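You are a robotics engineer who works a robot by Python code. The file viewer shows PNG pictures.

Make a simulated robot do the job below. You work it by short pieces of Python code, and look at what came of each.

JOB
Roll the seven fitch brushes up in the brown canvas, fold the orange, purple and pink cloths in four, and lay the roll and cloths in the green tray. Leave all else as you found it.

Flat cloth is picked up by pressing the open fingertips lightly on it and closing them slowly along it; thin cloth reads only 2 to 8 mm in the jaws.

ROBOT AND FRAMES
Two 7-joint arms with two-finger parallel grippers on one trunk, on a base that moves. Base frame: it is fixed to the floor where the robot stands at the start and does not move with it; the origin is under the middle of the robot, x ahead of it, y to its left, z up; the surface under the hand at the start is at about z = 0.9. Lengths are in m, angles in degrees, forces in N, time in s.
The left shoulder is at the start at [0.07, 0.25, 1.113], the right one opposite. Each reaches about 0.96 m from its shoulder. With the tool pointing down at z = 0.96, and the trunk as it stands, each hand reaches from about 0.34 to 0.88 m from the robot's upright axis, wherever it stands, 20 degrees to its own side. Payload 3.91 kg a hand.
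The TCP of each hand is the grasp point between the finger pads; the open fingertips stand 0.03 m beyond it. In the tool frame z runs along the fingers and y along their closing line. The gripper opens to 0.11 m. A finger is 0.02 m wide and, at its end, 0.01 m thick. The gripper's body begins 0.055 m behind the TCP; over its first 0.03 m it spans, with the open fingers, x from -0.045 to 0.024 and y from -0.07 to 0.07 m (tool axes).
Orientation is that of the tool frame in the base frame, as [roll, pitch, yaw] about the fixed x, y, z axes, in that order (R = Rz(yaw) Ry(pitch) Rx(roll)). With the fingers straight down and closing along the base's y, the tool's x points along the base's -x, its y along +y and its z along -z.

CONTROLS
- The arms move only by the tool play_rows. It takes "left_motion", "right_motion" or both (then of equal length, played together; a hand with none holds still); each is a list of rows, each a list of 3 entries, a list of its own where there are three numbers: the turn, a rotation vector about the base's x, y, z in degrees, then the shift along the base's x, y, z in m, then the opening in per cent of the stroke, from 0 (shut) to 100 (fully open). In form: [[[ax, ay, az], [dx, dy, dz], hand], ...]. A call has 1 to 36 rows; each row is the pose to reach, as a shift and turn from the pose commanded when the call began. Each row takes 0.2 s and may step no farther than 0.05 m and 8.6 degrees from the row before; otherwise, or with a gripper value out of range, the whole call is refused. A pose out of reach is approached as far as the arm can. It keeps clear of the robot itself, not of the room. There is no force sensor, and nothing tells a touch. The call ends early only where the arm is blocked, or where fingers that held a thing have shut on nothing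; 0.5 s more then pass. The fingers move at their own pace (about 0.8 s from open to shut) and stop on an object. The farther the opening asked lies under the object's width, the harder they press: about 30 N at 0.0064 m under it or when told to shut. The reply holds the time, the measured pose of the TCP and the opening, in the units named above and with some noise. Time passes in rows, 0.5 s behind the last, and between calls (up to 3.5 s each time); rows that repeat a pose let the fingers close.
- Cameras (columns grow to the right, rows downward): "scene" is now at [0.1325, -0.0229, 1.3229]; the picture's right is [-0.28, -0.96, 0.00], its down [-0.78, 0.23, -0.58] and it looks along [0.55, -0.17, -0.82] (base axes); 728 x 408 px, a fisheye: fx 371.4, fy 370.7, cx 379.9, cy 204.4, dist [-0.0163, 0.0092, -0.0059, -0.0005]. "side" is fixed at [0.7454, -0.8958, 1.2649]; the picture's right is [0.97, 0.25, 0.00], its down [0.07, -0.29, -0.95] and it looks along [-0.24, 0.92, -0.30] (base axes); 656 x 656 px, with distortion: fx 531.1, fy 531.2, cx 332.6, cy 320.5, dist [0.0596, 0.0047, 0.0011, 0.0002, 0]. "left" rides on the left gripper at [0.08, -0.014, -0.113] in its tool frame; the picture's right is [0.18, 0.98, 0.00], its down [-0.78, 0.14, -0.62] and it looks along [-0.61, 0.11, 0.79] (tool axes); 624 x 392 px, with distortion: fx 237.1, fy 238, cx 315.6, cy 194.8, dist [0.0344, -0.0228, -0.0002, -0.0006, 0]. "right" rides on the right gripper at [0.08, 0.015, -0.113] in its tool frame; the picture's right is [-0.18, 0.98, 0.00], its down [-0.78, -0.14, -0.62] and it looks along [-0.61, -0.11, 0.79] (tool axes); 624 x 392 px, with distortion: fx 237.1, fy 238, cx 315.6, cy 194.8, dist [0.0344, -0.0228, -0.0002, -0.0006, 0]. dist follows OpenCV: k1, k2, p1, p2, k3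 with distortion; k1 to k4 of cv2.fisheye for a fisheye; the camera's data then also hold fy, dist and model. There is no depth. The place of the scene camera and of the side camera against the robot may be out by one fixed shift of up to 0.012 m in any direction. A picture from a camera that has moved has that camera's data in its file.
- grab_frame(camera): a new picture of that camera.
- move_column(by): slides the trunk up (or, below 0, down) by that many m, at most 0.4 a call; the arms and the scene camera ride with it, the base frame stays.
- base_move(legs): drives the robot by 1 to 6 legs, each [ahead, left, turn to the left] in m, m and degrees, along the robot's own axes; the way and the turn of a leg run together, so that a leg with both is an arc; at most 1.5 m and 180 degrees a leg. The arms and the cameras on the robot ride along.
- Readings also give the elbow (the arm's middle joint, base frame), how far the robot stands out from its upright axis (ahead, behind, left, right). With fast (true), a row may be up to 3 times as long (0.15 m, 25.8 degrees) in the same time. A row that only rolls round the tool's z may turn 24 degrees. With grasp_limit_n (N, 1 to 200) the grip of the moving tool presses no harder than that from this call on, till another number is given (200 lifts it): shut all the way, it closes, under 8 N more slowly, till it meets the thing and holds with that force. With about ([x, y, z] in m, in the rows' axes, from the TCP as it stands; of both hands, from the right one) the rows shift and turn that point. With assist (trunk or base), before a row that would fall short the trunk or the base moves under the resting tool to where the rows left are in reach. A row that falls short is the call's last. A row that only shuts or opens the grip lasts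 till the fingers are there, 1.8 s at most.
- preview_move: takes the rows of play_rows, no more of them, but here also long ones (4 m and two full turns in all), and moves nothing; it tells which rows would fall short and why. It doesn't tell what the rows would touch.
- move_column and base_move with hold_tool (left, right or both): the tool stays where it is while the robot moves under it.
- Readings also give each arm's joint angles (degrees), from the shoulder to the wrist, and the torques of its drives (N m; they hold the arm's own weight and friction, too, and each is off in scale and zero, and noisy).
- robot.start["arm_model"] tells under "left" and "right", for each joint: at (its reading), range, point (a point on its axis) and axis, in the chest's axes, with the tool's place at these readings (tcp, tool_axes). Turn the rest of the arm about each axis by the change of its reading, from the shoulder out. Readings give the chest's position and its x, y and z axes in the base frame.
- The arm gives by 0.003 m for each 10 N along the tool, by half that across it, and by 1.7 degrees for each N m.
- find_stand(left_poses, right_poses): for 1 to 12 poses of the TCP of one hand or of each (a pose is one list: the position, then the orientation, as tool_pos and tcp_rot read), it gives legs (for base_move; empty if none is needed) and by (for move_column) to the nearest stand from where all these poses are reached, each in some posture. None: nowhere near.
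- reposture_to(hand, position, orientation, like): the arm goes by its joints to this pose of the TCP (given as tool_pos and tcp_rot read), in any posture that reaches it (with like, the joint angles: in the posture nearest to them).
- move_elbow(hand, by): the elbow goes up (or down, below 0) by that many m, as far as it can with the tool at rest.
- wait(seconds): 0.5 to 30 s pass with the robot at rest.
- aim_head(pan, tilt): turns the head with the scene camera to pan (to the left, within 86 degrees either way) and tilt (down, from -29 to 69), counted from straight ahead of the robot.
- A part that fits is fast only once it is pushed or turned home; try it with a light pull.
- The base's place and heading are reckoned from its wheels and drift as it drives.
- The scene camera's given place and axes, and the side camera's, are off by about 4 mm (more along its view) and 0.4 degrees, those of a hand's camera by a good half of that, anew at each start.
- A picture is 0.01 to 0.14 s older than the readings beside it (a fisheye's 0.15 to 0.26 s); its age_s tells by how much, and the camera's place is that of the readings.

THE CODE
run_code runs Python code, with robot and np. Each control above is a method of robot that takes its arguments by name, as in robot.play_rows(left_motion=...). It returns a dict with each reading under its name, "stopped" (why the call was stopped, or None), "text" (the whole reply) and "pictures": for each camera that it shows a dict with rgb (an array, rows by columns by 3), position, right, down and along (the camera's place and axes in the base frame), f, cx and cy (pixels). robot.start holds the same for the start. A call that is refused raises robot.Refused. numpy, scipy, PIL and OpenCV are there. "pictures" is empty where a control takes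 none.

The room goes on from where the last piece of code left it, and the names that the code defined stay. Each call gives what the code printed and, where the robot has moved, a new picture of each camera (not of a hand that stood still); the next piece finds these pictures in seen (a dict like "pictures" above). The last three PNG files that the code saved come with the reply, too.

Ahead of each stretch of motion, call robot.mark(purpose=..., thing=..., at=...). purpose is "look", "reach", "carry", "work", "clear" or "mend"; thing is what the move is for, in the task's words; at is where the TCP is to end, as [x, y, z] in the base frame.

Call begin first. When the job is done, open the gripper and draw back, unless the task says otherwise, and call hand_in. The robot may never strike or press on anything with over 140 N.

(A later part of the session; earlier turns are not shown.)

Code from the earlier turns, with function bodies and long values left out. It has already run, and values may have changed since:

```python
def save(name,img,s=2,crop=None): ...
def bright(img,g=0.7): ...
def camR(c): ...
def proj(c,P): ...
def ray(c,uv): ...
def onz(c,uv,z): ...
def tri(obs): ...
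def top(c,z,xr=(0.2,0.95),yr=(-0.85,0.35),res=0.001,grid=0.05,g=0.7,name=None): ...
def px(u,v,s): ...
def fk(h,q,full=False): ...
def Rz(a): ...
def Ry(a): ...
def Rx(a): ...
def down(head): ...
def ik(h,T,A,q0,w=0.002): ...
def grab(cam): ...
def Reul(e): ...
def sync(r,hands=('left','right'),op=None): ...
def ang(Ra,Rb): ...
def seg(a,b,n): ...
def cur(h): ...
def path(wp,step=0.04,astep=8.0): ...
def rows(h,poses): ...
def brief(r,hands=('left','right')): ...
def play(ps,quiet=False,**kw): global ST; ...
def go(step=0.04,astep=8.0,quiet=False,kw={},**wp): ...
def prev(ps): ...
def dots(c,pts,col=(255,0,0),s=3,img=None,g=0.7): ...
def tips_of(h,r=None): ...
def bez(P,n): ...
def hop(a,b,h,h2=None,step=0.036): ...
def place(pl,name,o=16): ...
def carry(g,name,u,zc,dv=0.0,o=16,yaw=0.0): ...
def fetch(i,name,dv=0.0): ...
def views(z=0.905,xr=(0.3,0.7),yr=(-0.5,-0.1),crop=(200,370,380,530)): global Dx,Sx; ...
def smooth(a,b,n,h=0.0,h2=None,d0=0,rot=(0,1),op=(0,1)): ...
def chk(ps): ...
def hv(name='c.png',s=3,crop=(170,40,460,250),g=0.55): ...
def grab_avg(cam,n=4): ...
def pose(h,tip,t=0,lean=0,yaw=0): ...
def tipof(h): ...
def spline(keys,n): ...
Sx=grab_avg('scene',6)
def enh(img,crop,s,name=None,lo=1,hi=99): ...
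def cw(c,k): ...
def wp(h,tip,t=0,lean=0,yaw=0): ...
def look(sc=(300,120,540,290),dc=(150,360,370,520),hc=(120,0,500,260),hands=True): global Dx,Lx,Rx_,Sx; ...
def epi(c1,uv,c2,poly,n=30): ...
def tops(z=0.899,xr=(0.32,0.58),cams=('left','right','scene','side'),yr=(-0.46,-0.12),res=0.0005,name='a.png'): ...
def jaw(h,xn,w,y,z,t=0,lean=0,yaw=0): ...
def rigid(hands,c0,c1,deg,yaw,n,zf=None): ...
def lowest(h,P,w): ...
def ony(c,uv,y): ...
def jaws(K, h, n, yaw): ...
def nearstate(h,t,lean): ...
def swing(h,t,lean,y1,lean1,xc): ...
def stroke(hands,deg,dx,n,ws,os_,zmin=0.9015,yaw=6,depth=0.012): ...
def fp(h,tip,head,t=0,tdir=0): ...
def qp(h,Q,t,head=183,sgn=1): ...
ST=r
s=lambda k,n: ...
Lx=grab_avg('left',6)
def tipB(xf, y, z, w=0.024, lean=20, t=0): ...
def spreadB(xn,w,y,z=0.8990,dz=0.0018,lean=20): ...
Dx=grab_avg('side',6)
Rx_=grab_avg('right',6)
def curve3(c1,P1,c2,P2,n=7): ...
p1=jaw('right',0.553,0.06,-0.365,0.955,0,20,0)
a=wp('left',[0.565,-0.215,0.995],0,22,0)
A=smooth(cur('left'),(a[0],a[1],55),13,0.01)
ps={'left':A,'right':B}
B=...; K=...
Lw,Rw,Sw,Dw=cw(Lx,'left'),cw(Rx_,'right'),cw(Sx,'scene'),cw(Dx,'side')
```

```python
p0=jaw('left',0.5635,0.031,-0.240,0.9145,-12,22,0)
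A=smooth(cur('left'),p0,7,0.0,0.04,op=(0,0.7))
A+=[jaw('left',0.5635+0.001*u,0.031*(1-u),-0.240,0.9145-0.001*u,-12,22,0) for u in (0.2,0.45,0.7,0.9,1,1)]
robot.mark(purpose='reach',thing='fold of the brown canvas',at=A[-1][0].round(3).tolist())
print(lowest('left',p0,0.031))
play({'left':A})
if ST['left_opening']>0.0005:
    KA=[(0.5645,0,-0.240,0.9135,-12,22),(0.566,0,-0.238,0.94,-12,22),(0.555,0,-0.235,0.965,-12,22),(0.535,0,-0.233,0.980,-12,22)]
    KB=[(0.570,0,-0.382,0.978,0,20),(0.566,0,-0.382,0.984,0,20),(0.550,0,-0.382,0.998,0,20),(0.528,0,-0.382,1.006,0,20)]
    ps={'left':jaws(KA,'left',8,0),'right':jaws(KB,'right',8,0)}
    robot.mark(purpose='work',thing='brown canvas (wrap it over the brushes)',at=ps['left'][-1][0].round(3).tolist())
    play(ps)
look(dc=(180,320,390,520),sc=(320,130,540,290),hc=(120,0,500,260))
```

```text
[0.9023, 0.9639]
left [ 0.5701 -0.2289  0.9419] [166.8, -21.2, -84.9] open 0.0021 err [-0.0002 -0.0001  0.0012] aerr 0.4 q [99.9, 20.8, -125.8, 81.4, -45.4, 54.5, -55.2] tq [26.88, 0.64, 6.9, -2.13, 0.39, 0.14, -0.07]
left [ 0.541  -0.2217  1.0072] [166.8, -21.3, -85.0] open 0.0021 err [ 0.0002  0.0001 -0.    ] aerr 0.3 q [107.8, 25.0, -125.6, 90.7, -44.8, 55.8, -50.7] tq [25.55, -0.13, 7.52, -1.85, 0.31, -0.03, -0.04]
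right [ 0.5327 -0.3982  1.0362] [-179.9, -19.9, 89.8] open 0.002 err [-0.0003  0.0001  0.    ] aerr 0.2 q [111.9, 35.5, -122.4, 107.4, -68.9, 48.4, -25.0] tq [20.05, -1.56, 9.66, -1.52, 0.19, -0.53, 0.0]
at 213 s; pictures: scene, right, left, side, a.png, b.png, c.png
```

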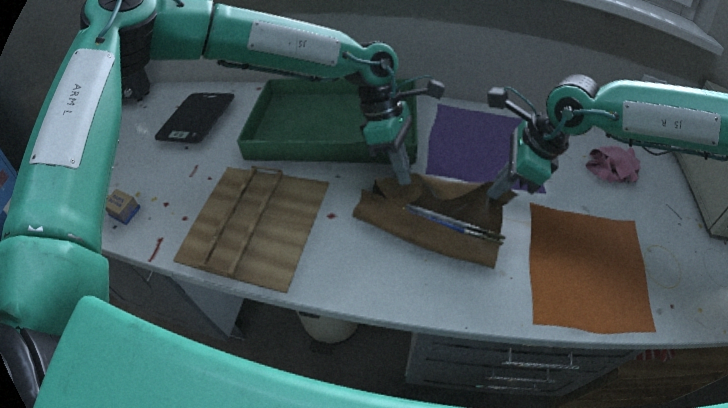

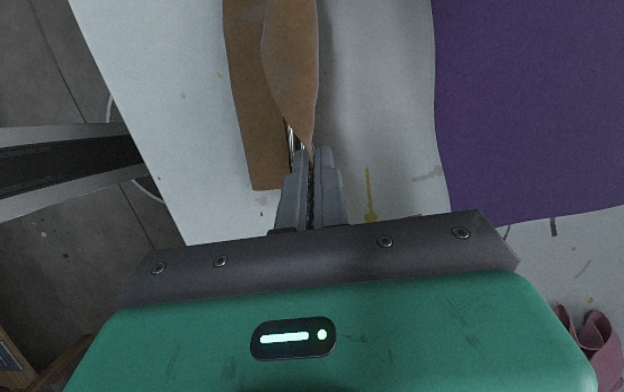

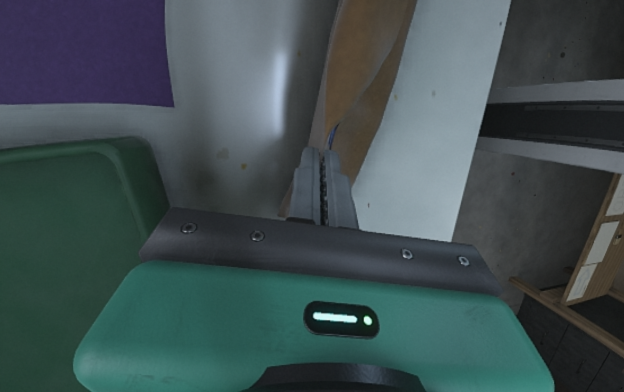

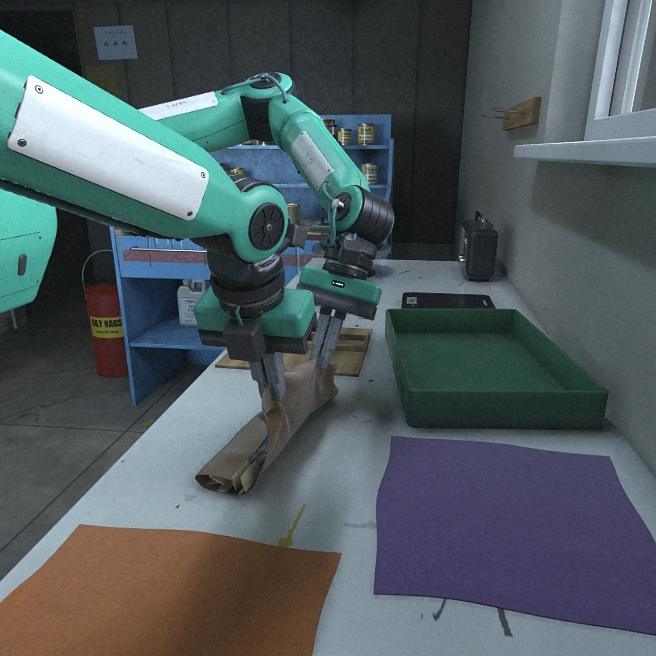

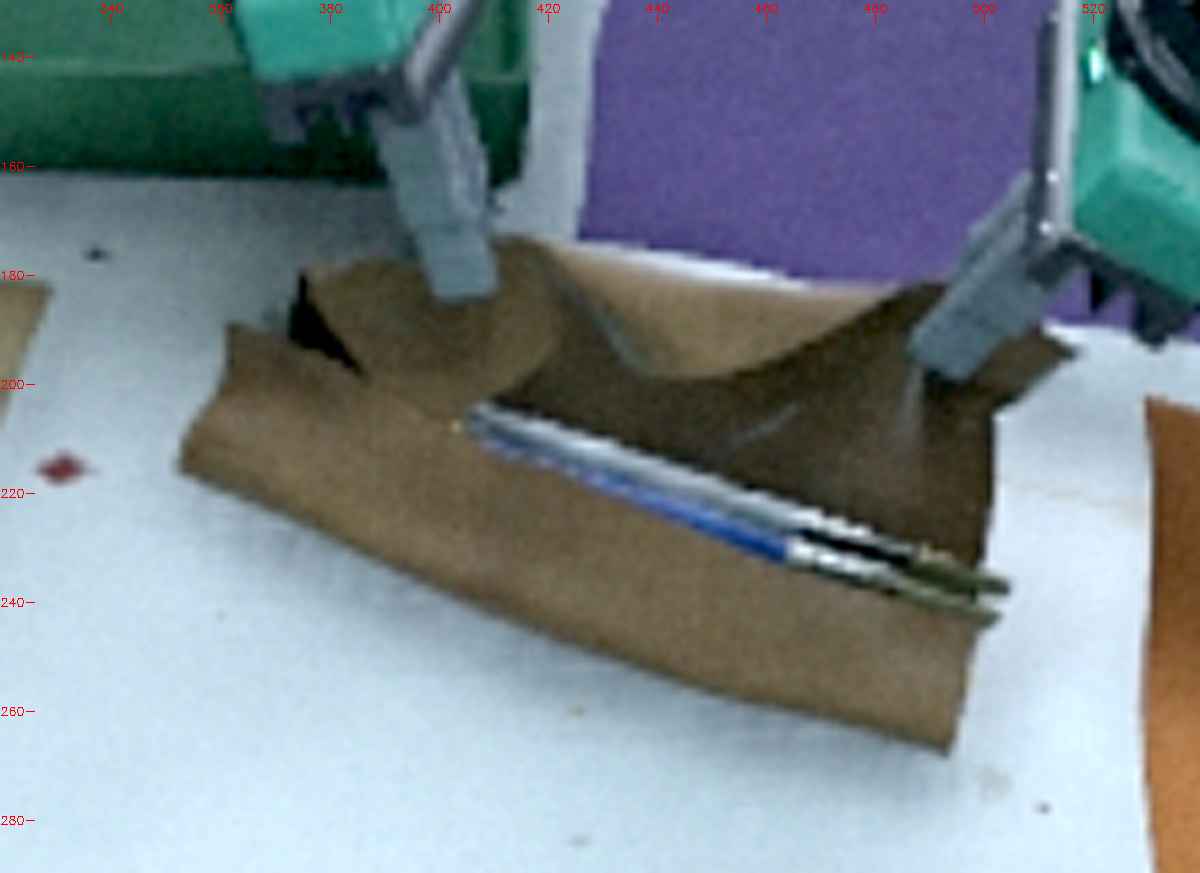

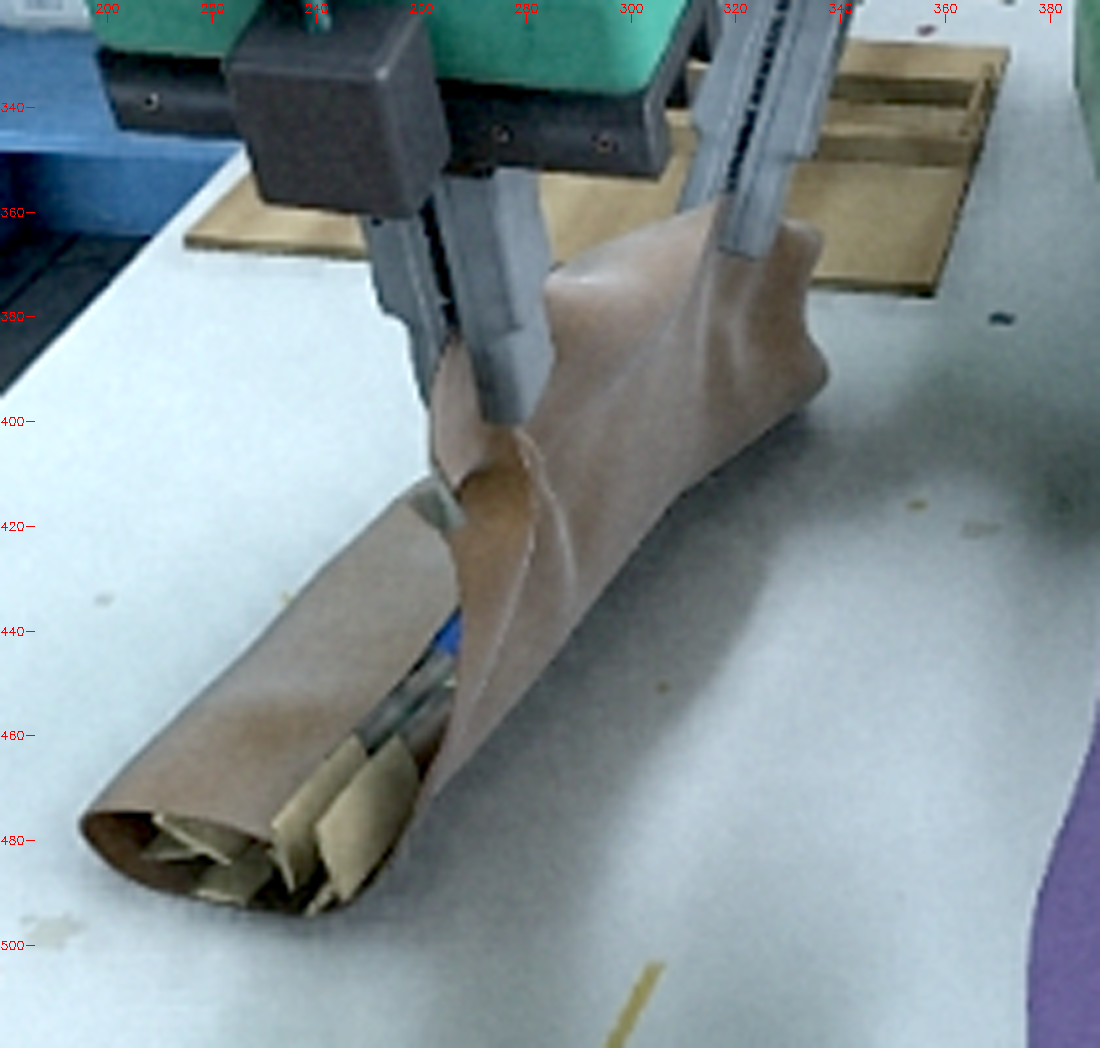

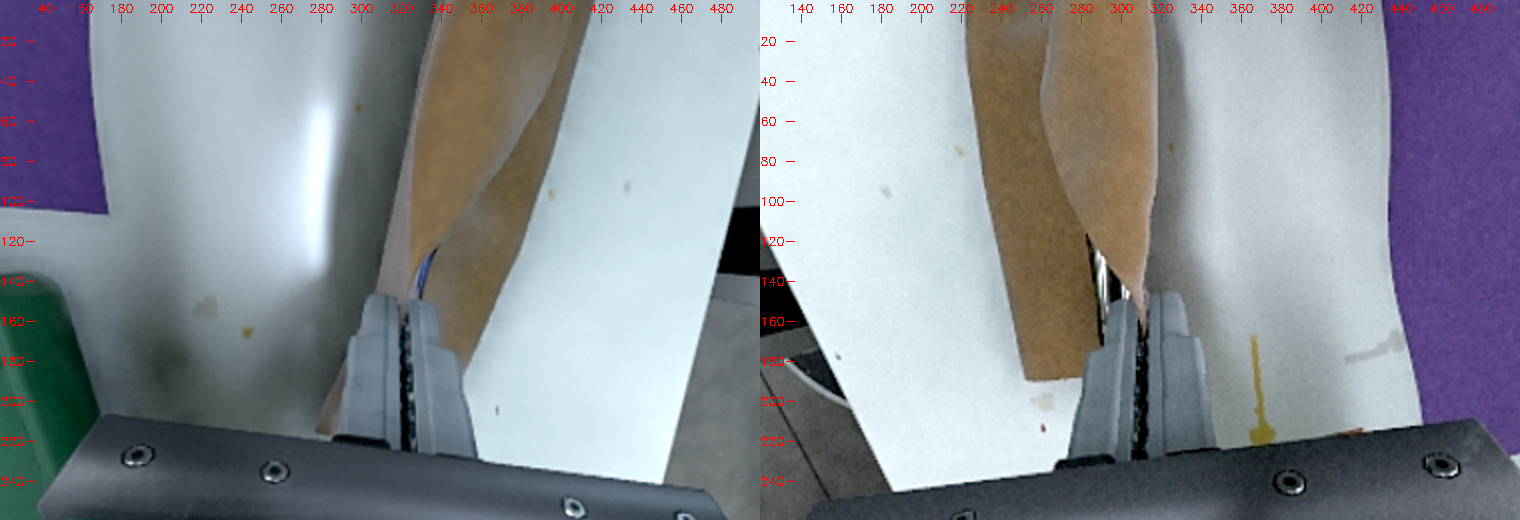

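```python
Lw,Rw,Sw,Dw=cw(Lx,'left'),cw(Rx_,'right'),cw(Sx,'scene'),cw(Dx,'side')
for nm,uv in dict(hemlow=(402,205),hemleft=(386,198),hemcorner=(375,180),Tcorner=(361.5,189),frontleft=(352.5,215),frontmid=(420,244),frontright=(493,267),Tedge=(410,212),Tedge2=(462,233),midhem=(442,199)).items():
    print(nm,[onz(Sw,uv,z).round(3).tolist() for z in (0.905,0.92,0.935,0.95,0.97)])
for nm,uv in dict(apex=(196,477),Tcorner=(231,477),rear=(252,488)).items(): print(nm,ony(Dw,uv,-0.425).round(3))
tops(z=0.912,xr=(0.41,0.60),yr=(-0.46,-0.13),name='a.png')
enh(Sx['rgb'],(345,165,455,235),10,'b.png',hi=60)
```

```text
hemlow [[0.536, -0.226, 0.905], [0.524, -0.229, 0.92], [0.512, -0.231, 0.935], [0.499, -0.234, 0.95], [0.483, -0.237, 0.97]]
hemleft [[0.544, -0.191, 0.905], [0.532, -0.195, 0.92], [0.519, -0.198, 0.935], [0.507, -0.202, 0.95], [0.49, -0.207, 0.97]]
hemcorner [[0.585, -0.156, 0.905], [0.571, -0.16, 0.92], [0.557, -0.165, 0.935], [0.544, -0.169, 0.95], [0.526, -0.175, 0.97]]
Tcorner [[0.553, -0.137, 0.905], [0.54, -0.142, 0.92], [0.527, -0.147, 0.935], [0.515, -0.152, 0.95], [0.498, -0.159, 0.97]]
frontleft [[0.485, -0.143, 0.905], [0.474, -0.148, 0.92], [0.463, -0.152, 0.935], [0.452, -0.157, 0.95], [0.438, -0.164, 0.97]]
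frontmid [[0.458, -0.281, 0.905], [0.448, -0.282, 0.92], [0.438, -0.283, 0.935], [0.427, -0.284, 0.95], [0.414, -0.286, 0.97]]
frontright [[0.446, -0.418, 0.905], [0.437, -0.415, 0.92], [0.427, -0.413, 0.935], [0.417, -0.41, 0.95], [0.404, -0.407, 0.97]]
Tedge [[0.524, -0.245, 0.905], [0.512, -0.247, 0.92], [0.5, -0.249, 0.935], [0.488, -0.251, 0.95], [0.472, -0.254, 0.97]]
Tedge2 [[0.504, -0.35, 0.905], [0.493, -0.35, 0.92], [0.481, -0.349, 0.935], [0.47, -0.348, 0.95], [0.455, -0.347, 0.97]]
midhem [[0.575, -0.298, 0.905], [0.561, -0.299, 0.92], [0.548, -0.299, 0.935], [0.535, -0.3, 0.95], [0.517, -0.301, 0.97]]
apex [ 0.445 -0.425  0.913]
Tcorner [ 0.488 -0.425  0.92 ]
rear [ 0.512 -0.425  0.91 ]
at 213 s; pictures: a.png, b.png
```

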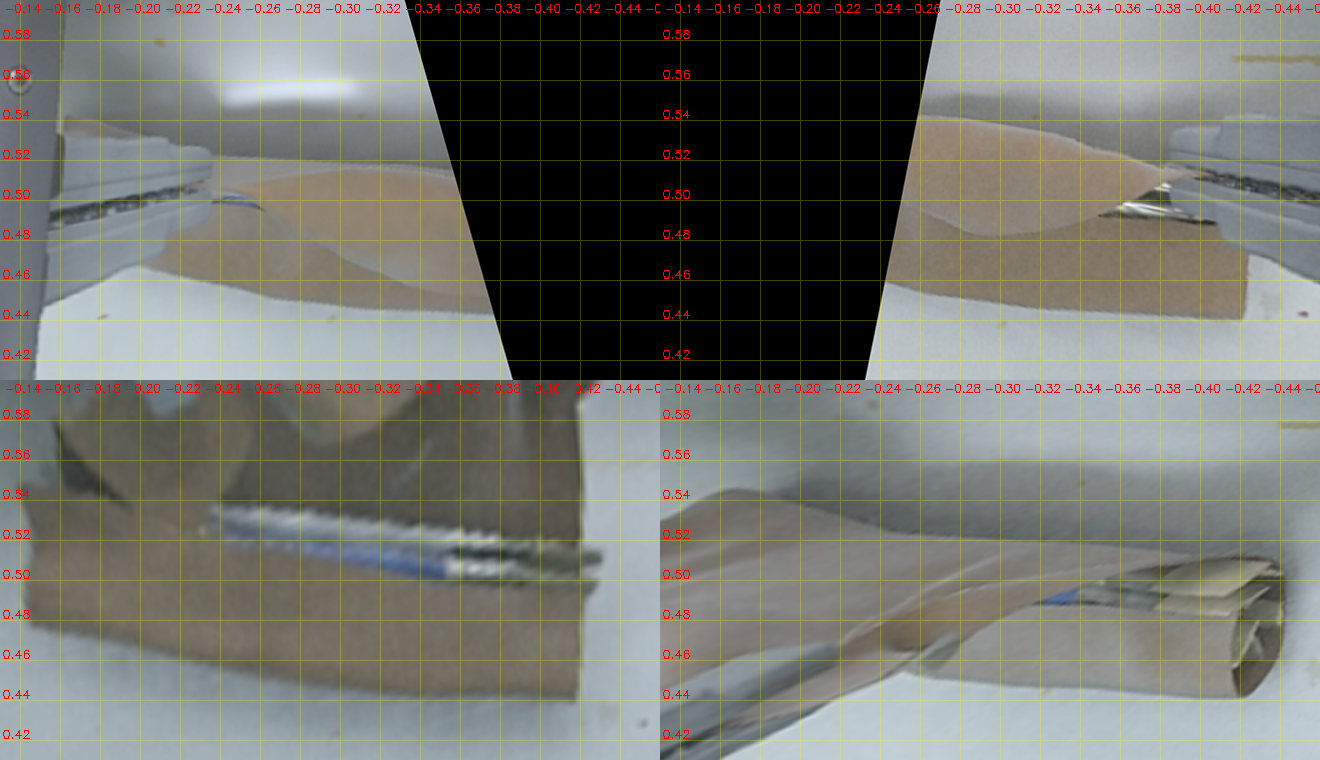

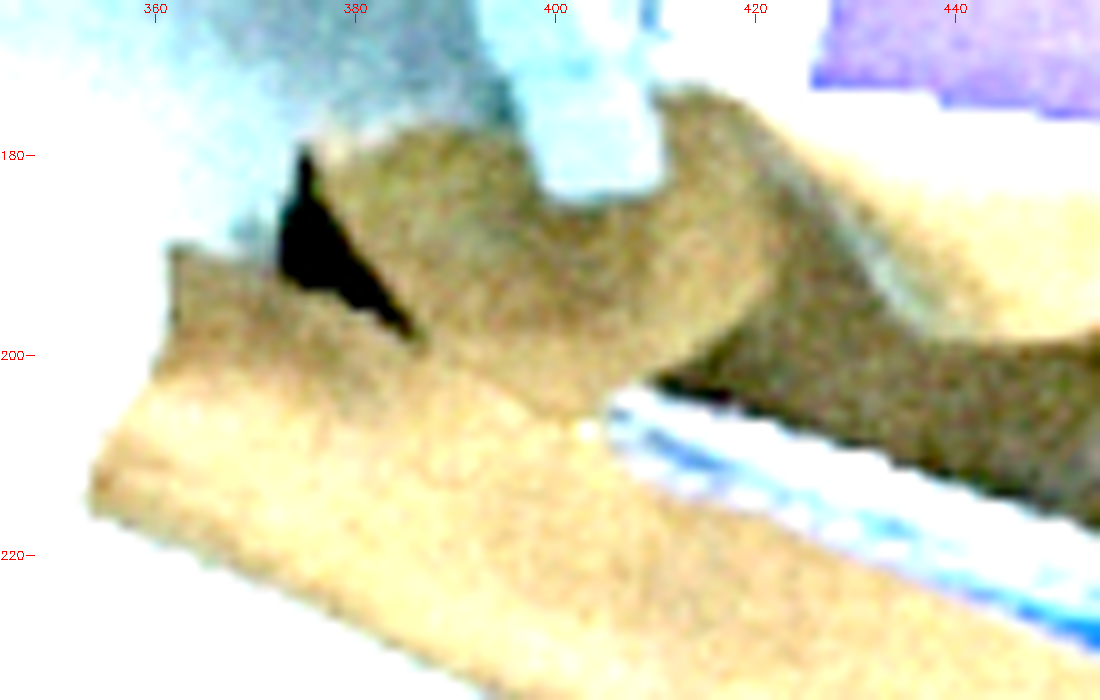

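```python
KA=[(0.535,0,-0.233,0.980,-12,22),(0.534,0,-0.232,0.992,-18,22),(0.524,0,-0.231,0.998,-24,22),(0.505,0,-0.231,0.997,-27,22)]
KB=[(0.528,0,-0.382,1.006,0,20),(0.522,0,-0.383,1.007,0,20),(0.510,0,-0.384,1.008,0,20),(0.494,0,-0.385,1.007,0,20)]
ps={'left':jaws(KA,'left',6,0),'right':jaws(KB,'right',6,0)}
robot.mark(purpose='work',thing='brown canvas (wrap it over the brushes)',at=ps['left'][-1][0].round(3).tolist())
play(ps)
look(dc=(160,310,370,520),sc=(320,150,540,300),hc=(120,0,500,260))
```

```text
left [ 0.5172 -0.22    1.0224] [151.1, -19.1, -79.5] open 0.0021 err [-0.0004 -0.0002  0.0006] aerr 0.4 q [105.4, 24.5, -123.1, 86.4, -36.2, 69.7, -50.3] tq [26.1, 0.64, 6.88, -1.83, 0.52, 0.2, -0.06]
right [ 0.4984 -0.4018  1.038 ] [180.0, -20.0, 89.8] open 0.002 err [-0.0006 -0.0005  0.0008] aerr 0.2 q [113.8, 37.1, -123.5, 113.7, -72.1, 46.9, -19.7] tq [19.28, -2.01, 9.08, -1.12, 0.3, -0.35, -0.06]
at 216 s; pictures: scene, right, left, side, a.png, b.png, c.png
```

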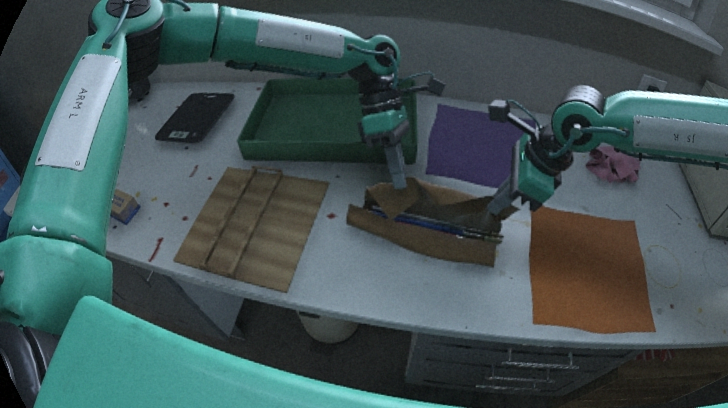

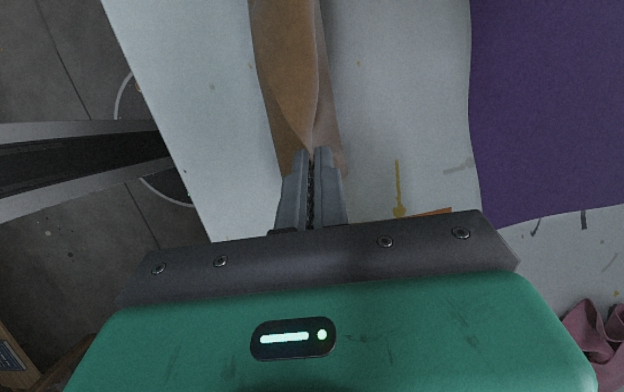

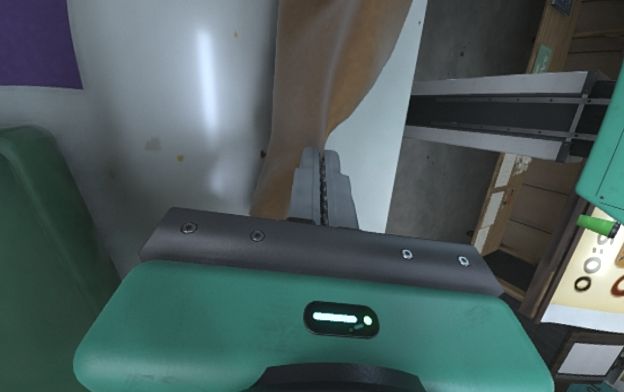

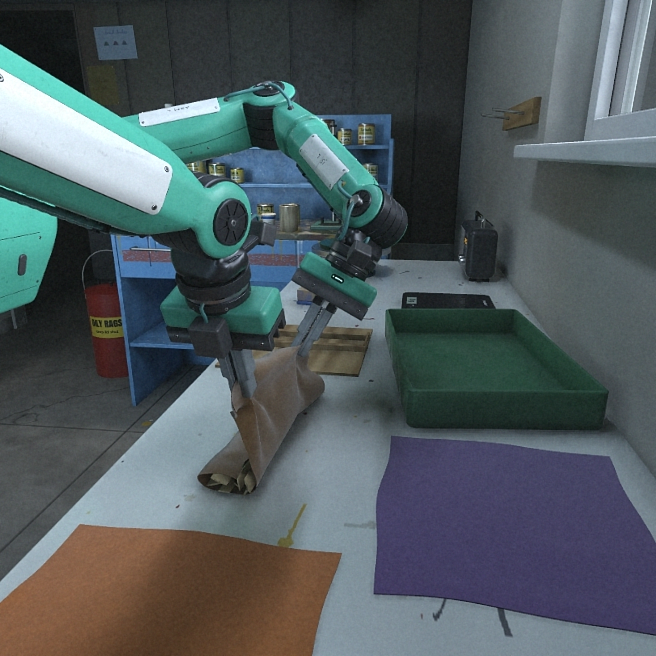

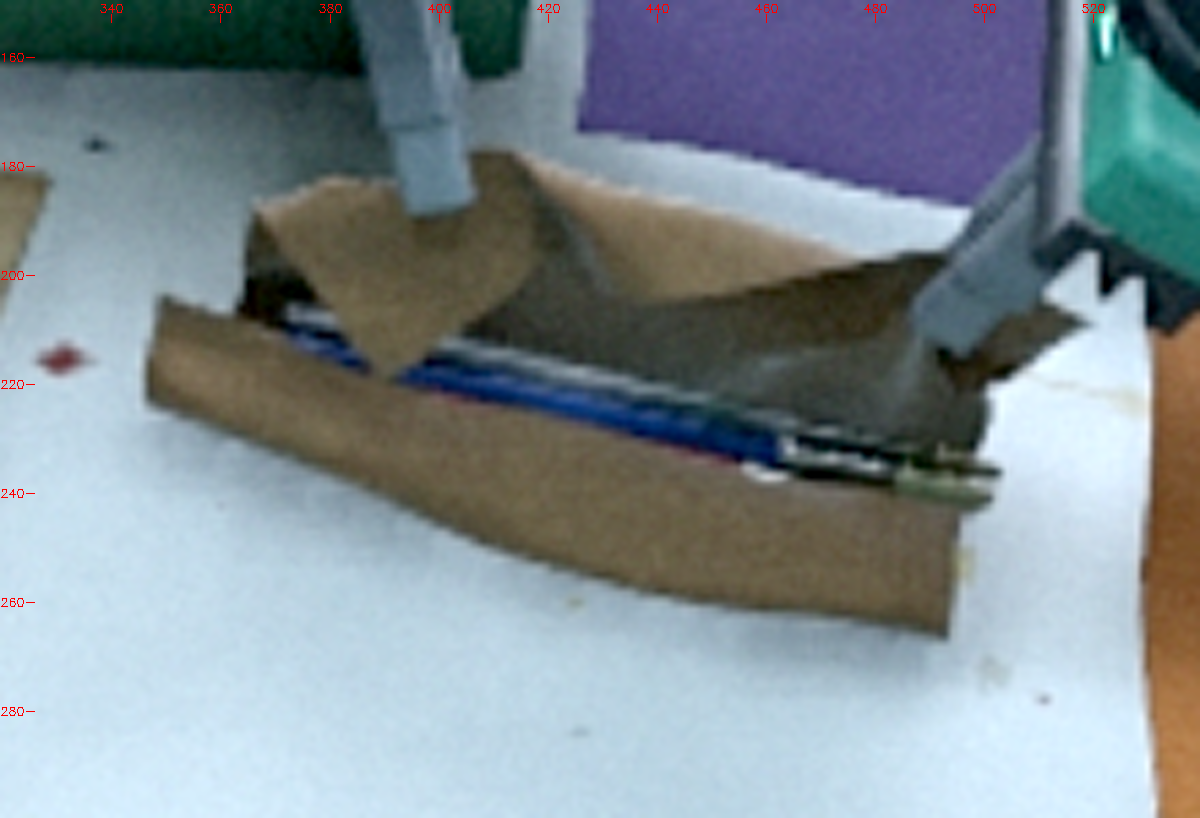

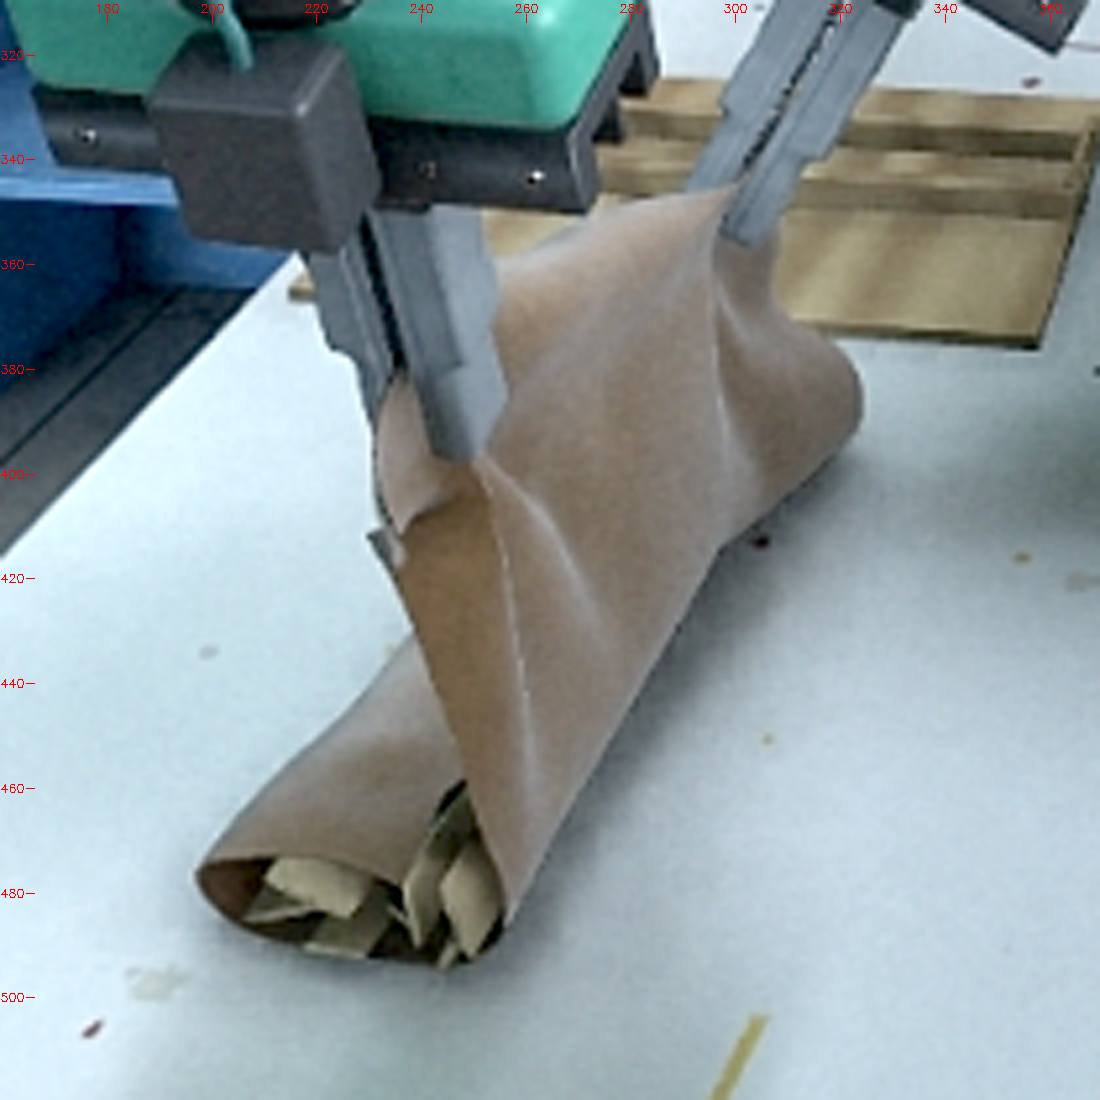

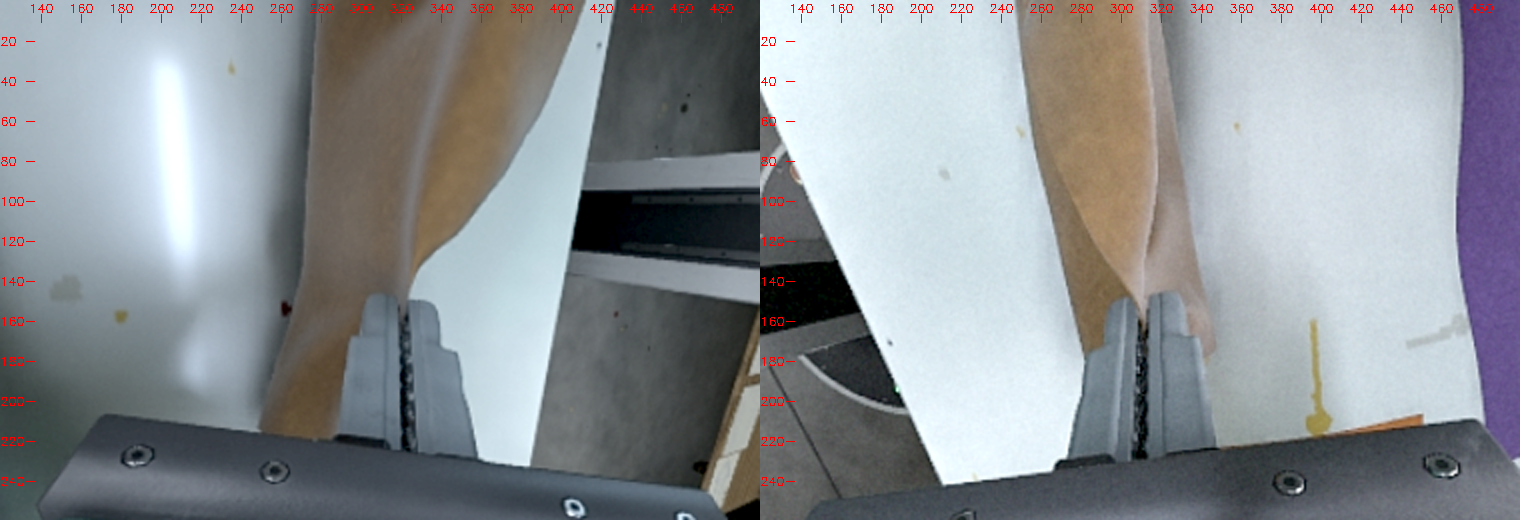

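```python
KA=[(0.505,0,-0.231,0.997,-27,22),(0.478,0,-0.230,0.990,-30,22),(0.455,0,-0.228,0.973,-33,22),(0.441,0,-0.226,0.951,-35,22),(0.439,0,-0.225,0.932,-35,22)]
KB=[(0.494,0,-0.385,1.007,0,20),(0.462,0,-0.386,0.993,8,20),(0.437,0,-0.387,0.9675,17,20),(0.426,0,-0.388,0.938,25,20),(0.426,0,-0.388,0.918,30,20)]
ps={'left':jaws(KA,'left',10,0),'right':jaws(KB,'right',10,0)}; chk(ps); r=prev(ps)
print(lowest('right',ps['right'][-1],0.0))
if 'every row' in r['text']:
    robot.mark(purpose='work',thing='brown canvas (wrap it over the brushes)',at=ps['left'][-1][0].round(3).tolist())
    play(ps)
look(dc=(130,330,350,520),sc=(320,170,540,320),hc=(120,0,500,260))
```

```text
left 10 max step 0.012 max turn 1.3
right 10 max step 0.017 max turn 3.7
every row is in reach
[0.91, 0.9435]
left [ 0.4538 -0.2147  0.9554] [142.8, -17.8, -76.8] open 0.0021 err [-0.0012 -0.0009  0.0006] aerr 0.2 q [100.1, 26.2, -126.7, 92.4, -35.5, 65.7, -50.0] tq [25.28, 0.48, 5.73, -1.16, 0.17, 0.5, -0.07]
right [ 0.4158 -0.4037  0.9459] [148.3, -17.5, 100.2] open 0.002 err [-0.0011  0.0006  0.0015] aerr 0.3 q [92.7, 39.6, -122.5, 136.3, -151.2, 60.4, 28.4] tq [15.79, 0.51, 6.01, 1.96, -0.1, 0.44, 0.0]
at 218 s; pictures: scene, right, left, side, a.png, b.png, c.png
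```

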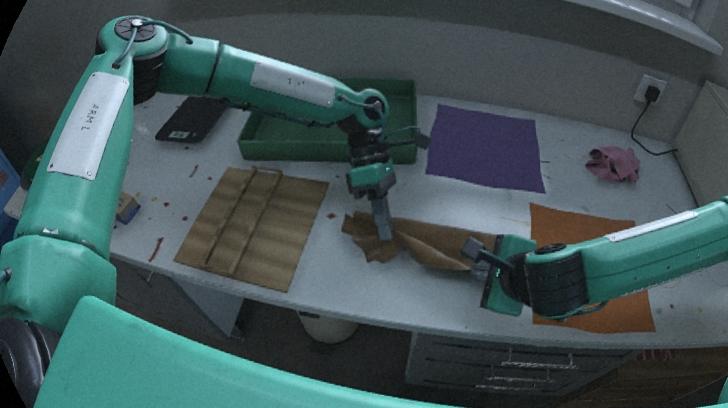

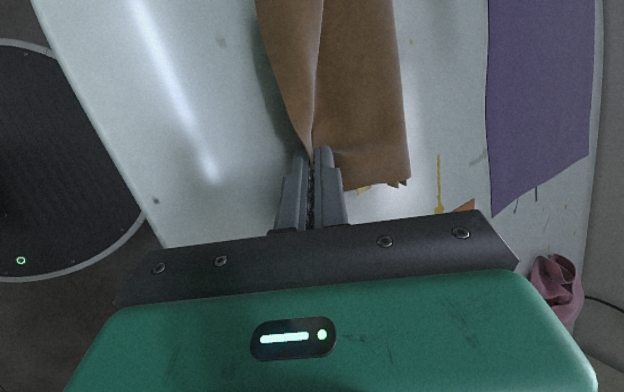

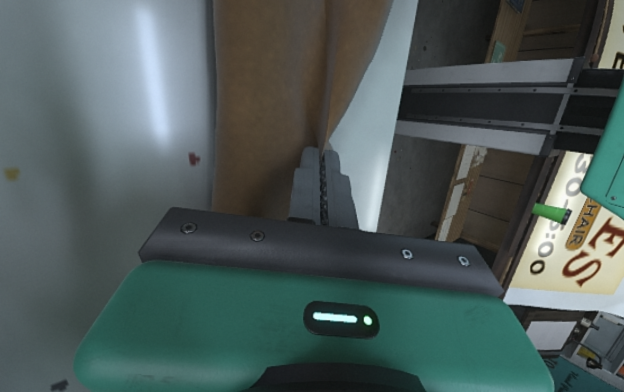

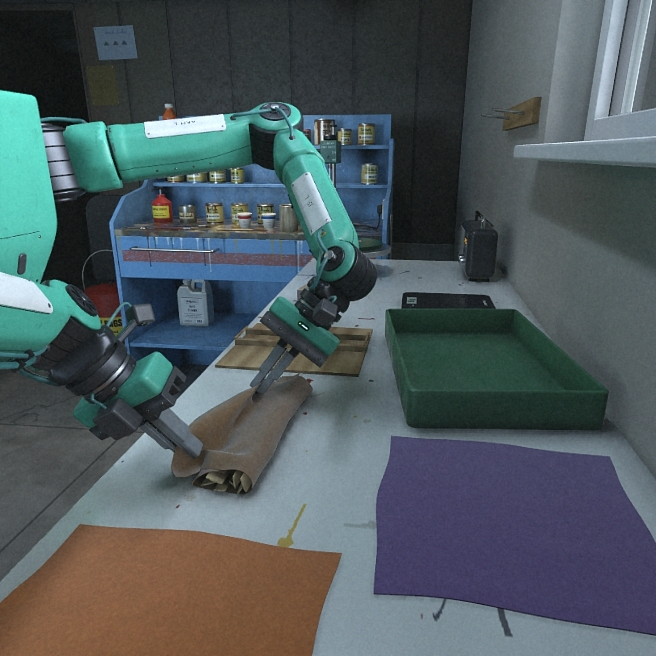

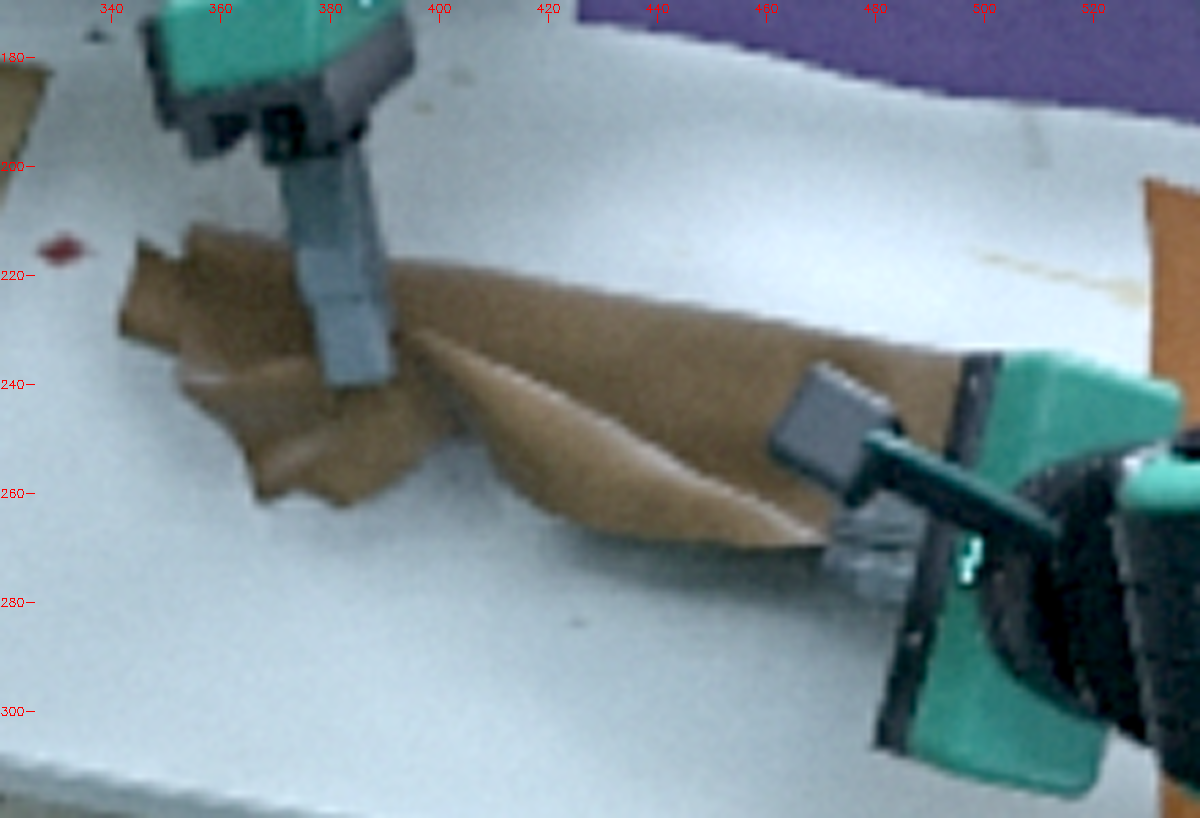

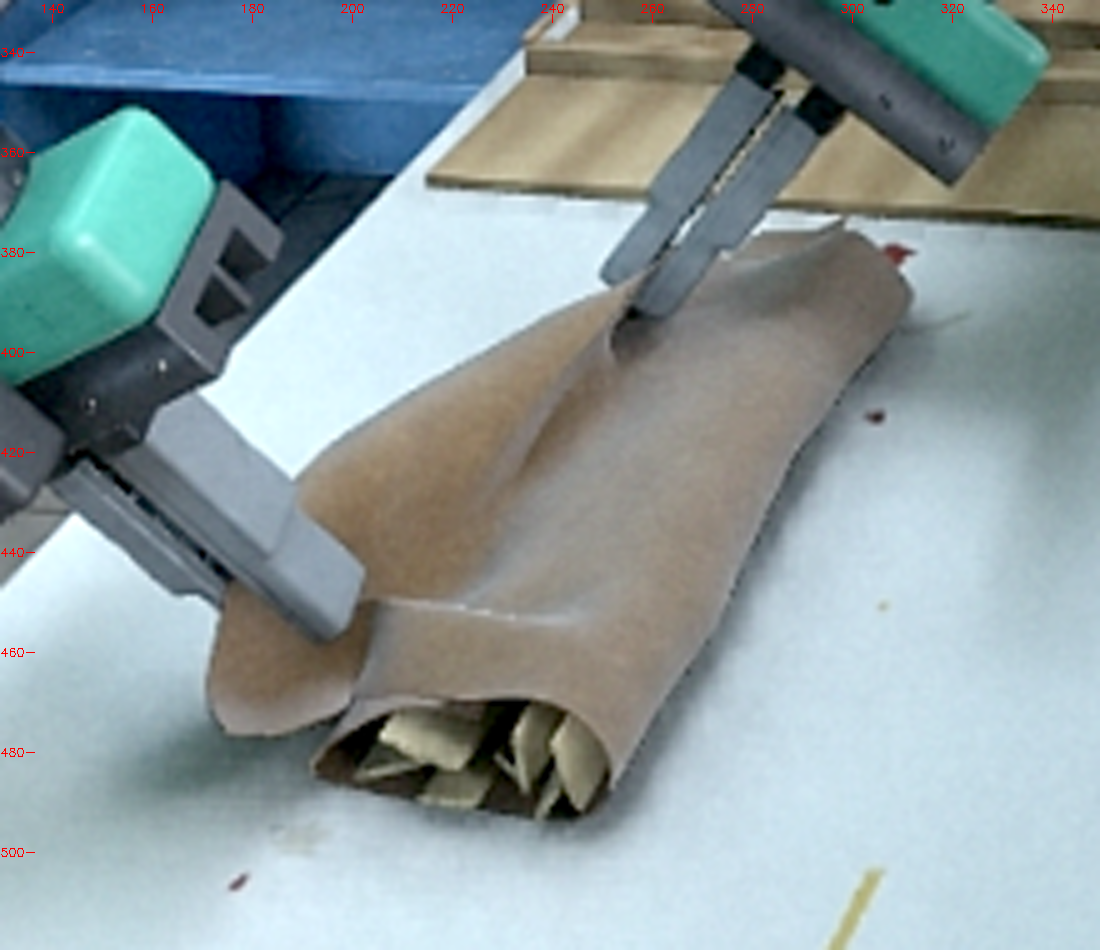

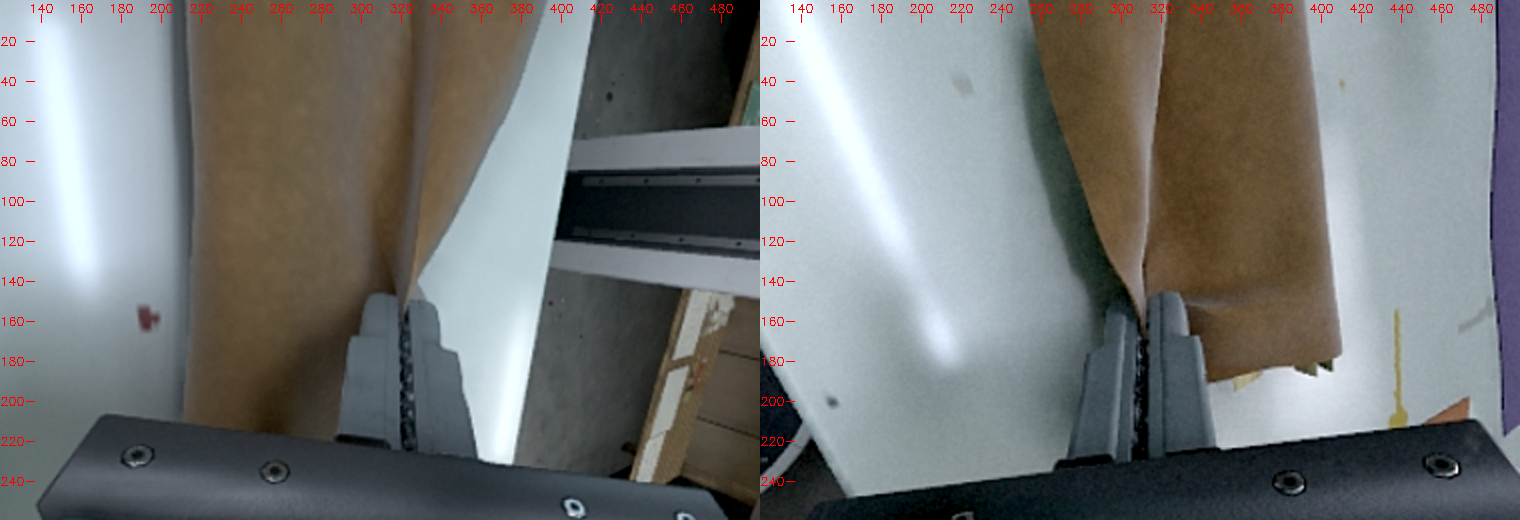

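```python
K=[(0.439,0.0,-0.225,0.932,-35,22),(0.431,0.018,-0.225,0.938,-33,22),(0.425,0.04,-0.229,0.958,-24,22),(0.424,0.075,-0.239,0.965,-10,22),(0.424,0.098,-0.247,0.952,0,22)]
A=jaws(K,'left',9,0); chk({'left':A})
robot.mark(purpose='reach',thing='brown canvas roll',at=A[-1][0].round(3).tolist())
play({'left':A})
look(dc=(130,330,350,520),sc=(320,170,540,320),hc=(120,0,500,260))
tops(z=0.912,xr=(0.37,0.56),yr=(-0.46,-0.13),name='a.png')
```

```text
left 9 max step 0.011 max turn 6.7
left [ 0.4725 -0.2361  0.9805] [179.8, -21.8, -90.0] open 0.098 err [-0.0005 -0.0003  0.0007] aerr 0.3 q [110.0, 28.7, -128.7, 110.4, -68.7, 38.1, -31.1] tq [23.39, 0.14, 6.48, -0.41, 0.06, -0.31, -0.01]
at 220 s; pictures: scene, left, side, b.png, c.png, a.png
```

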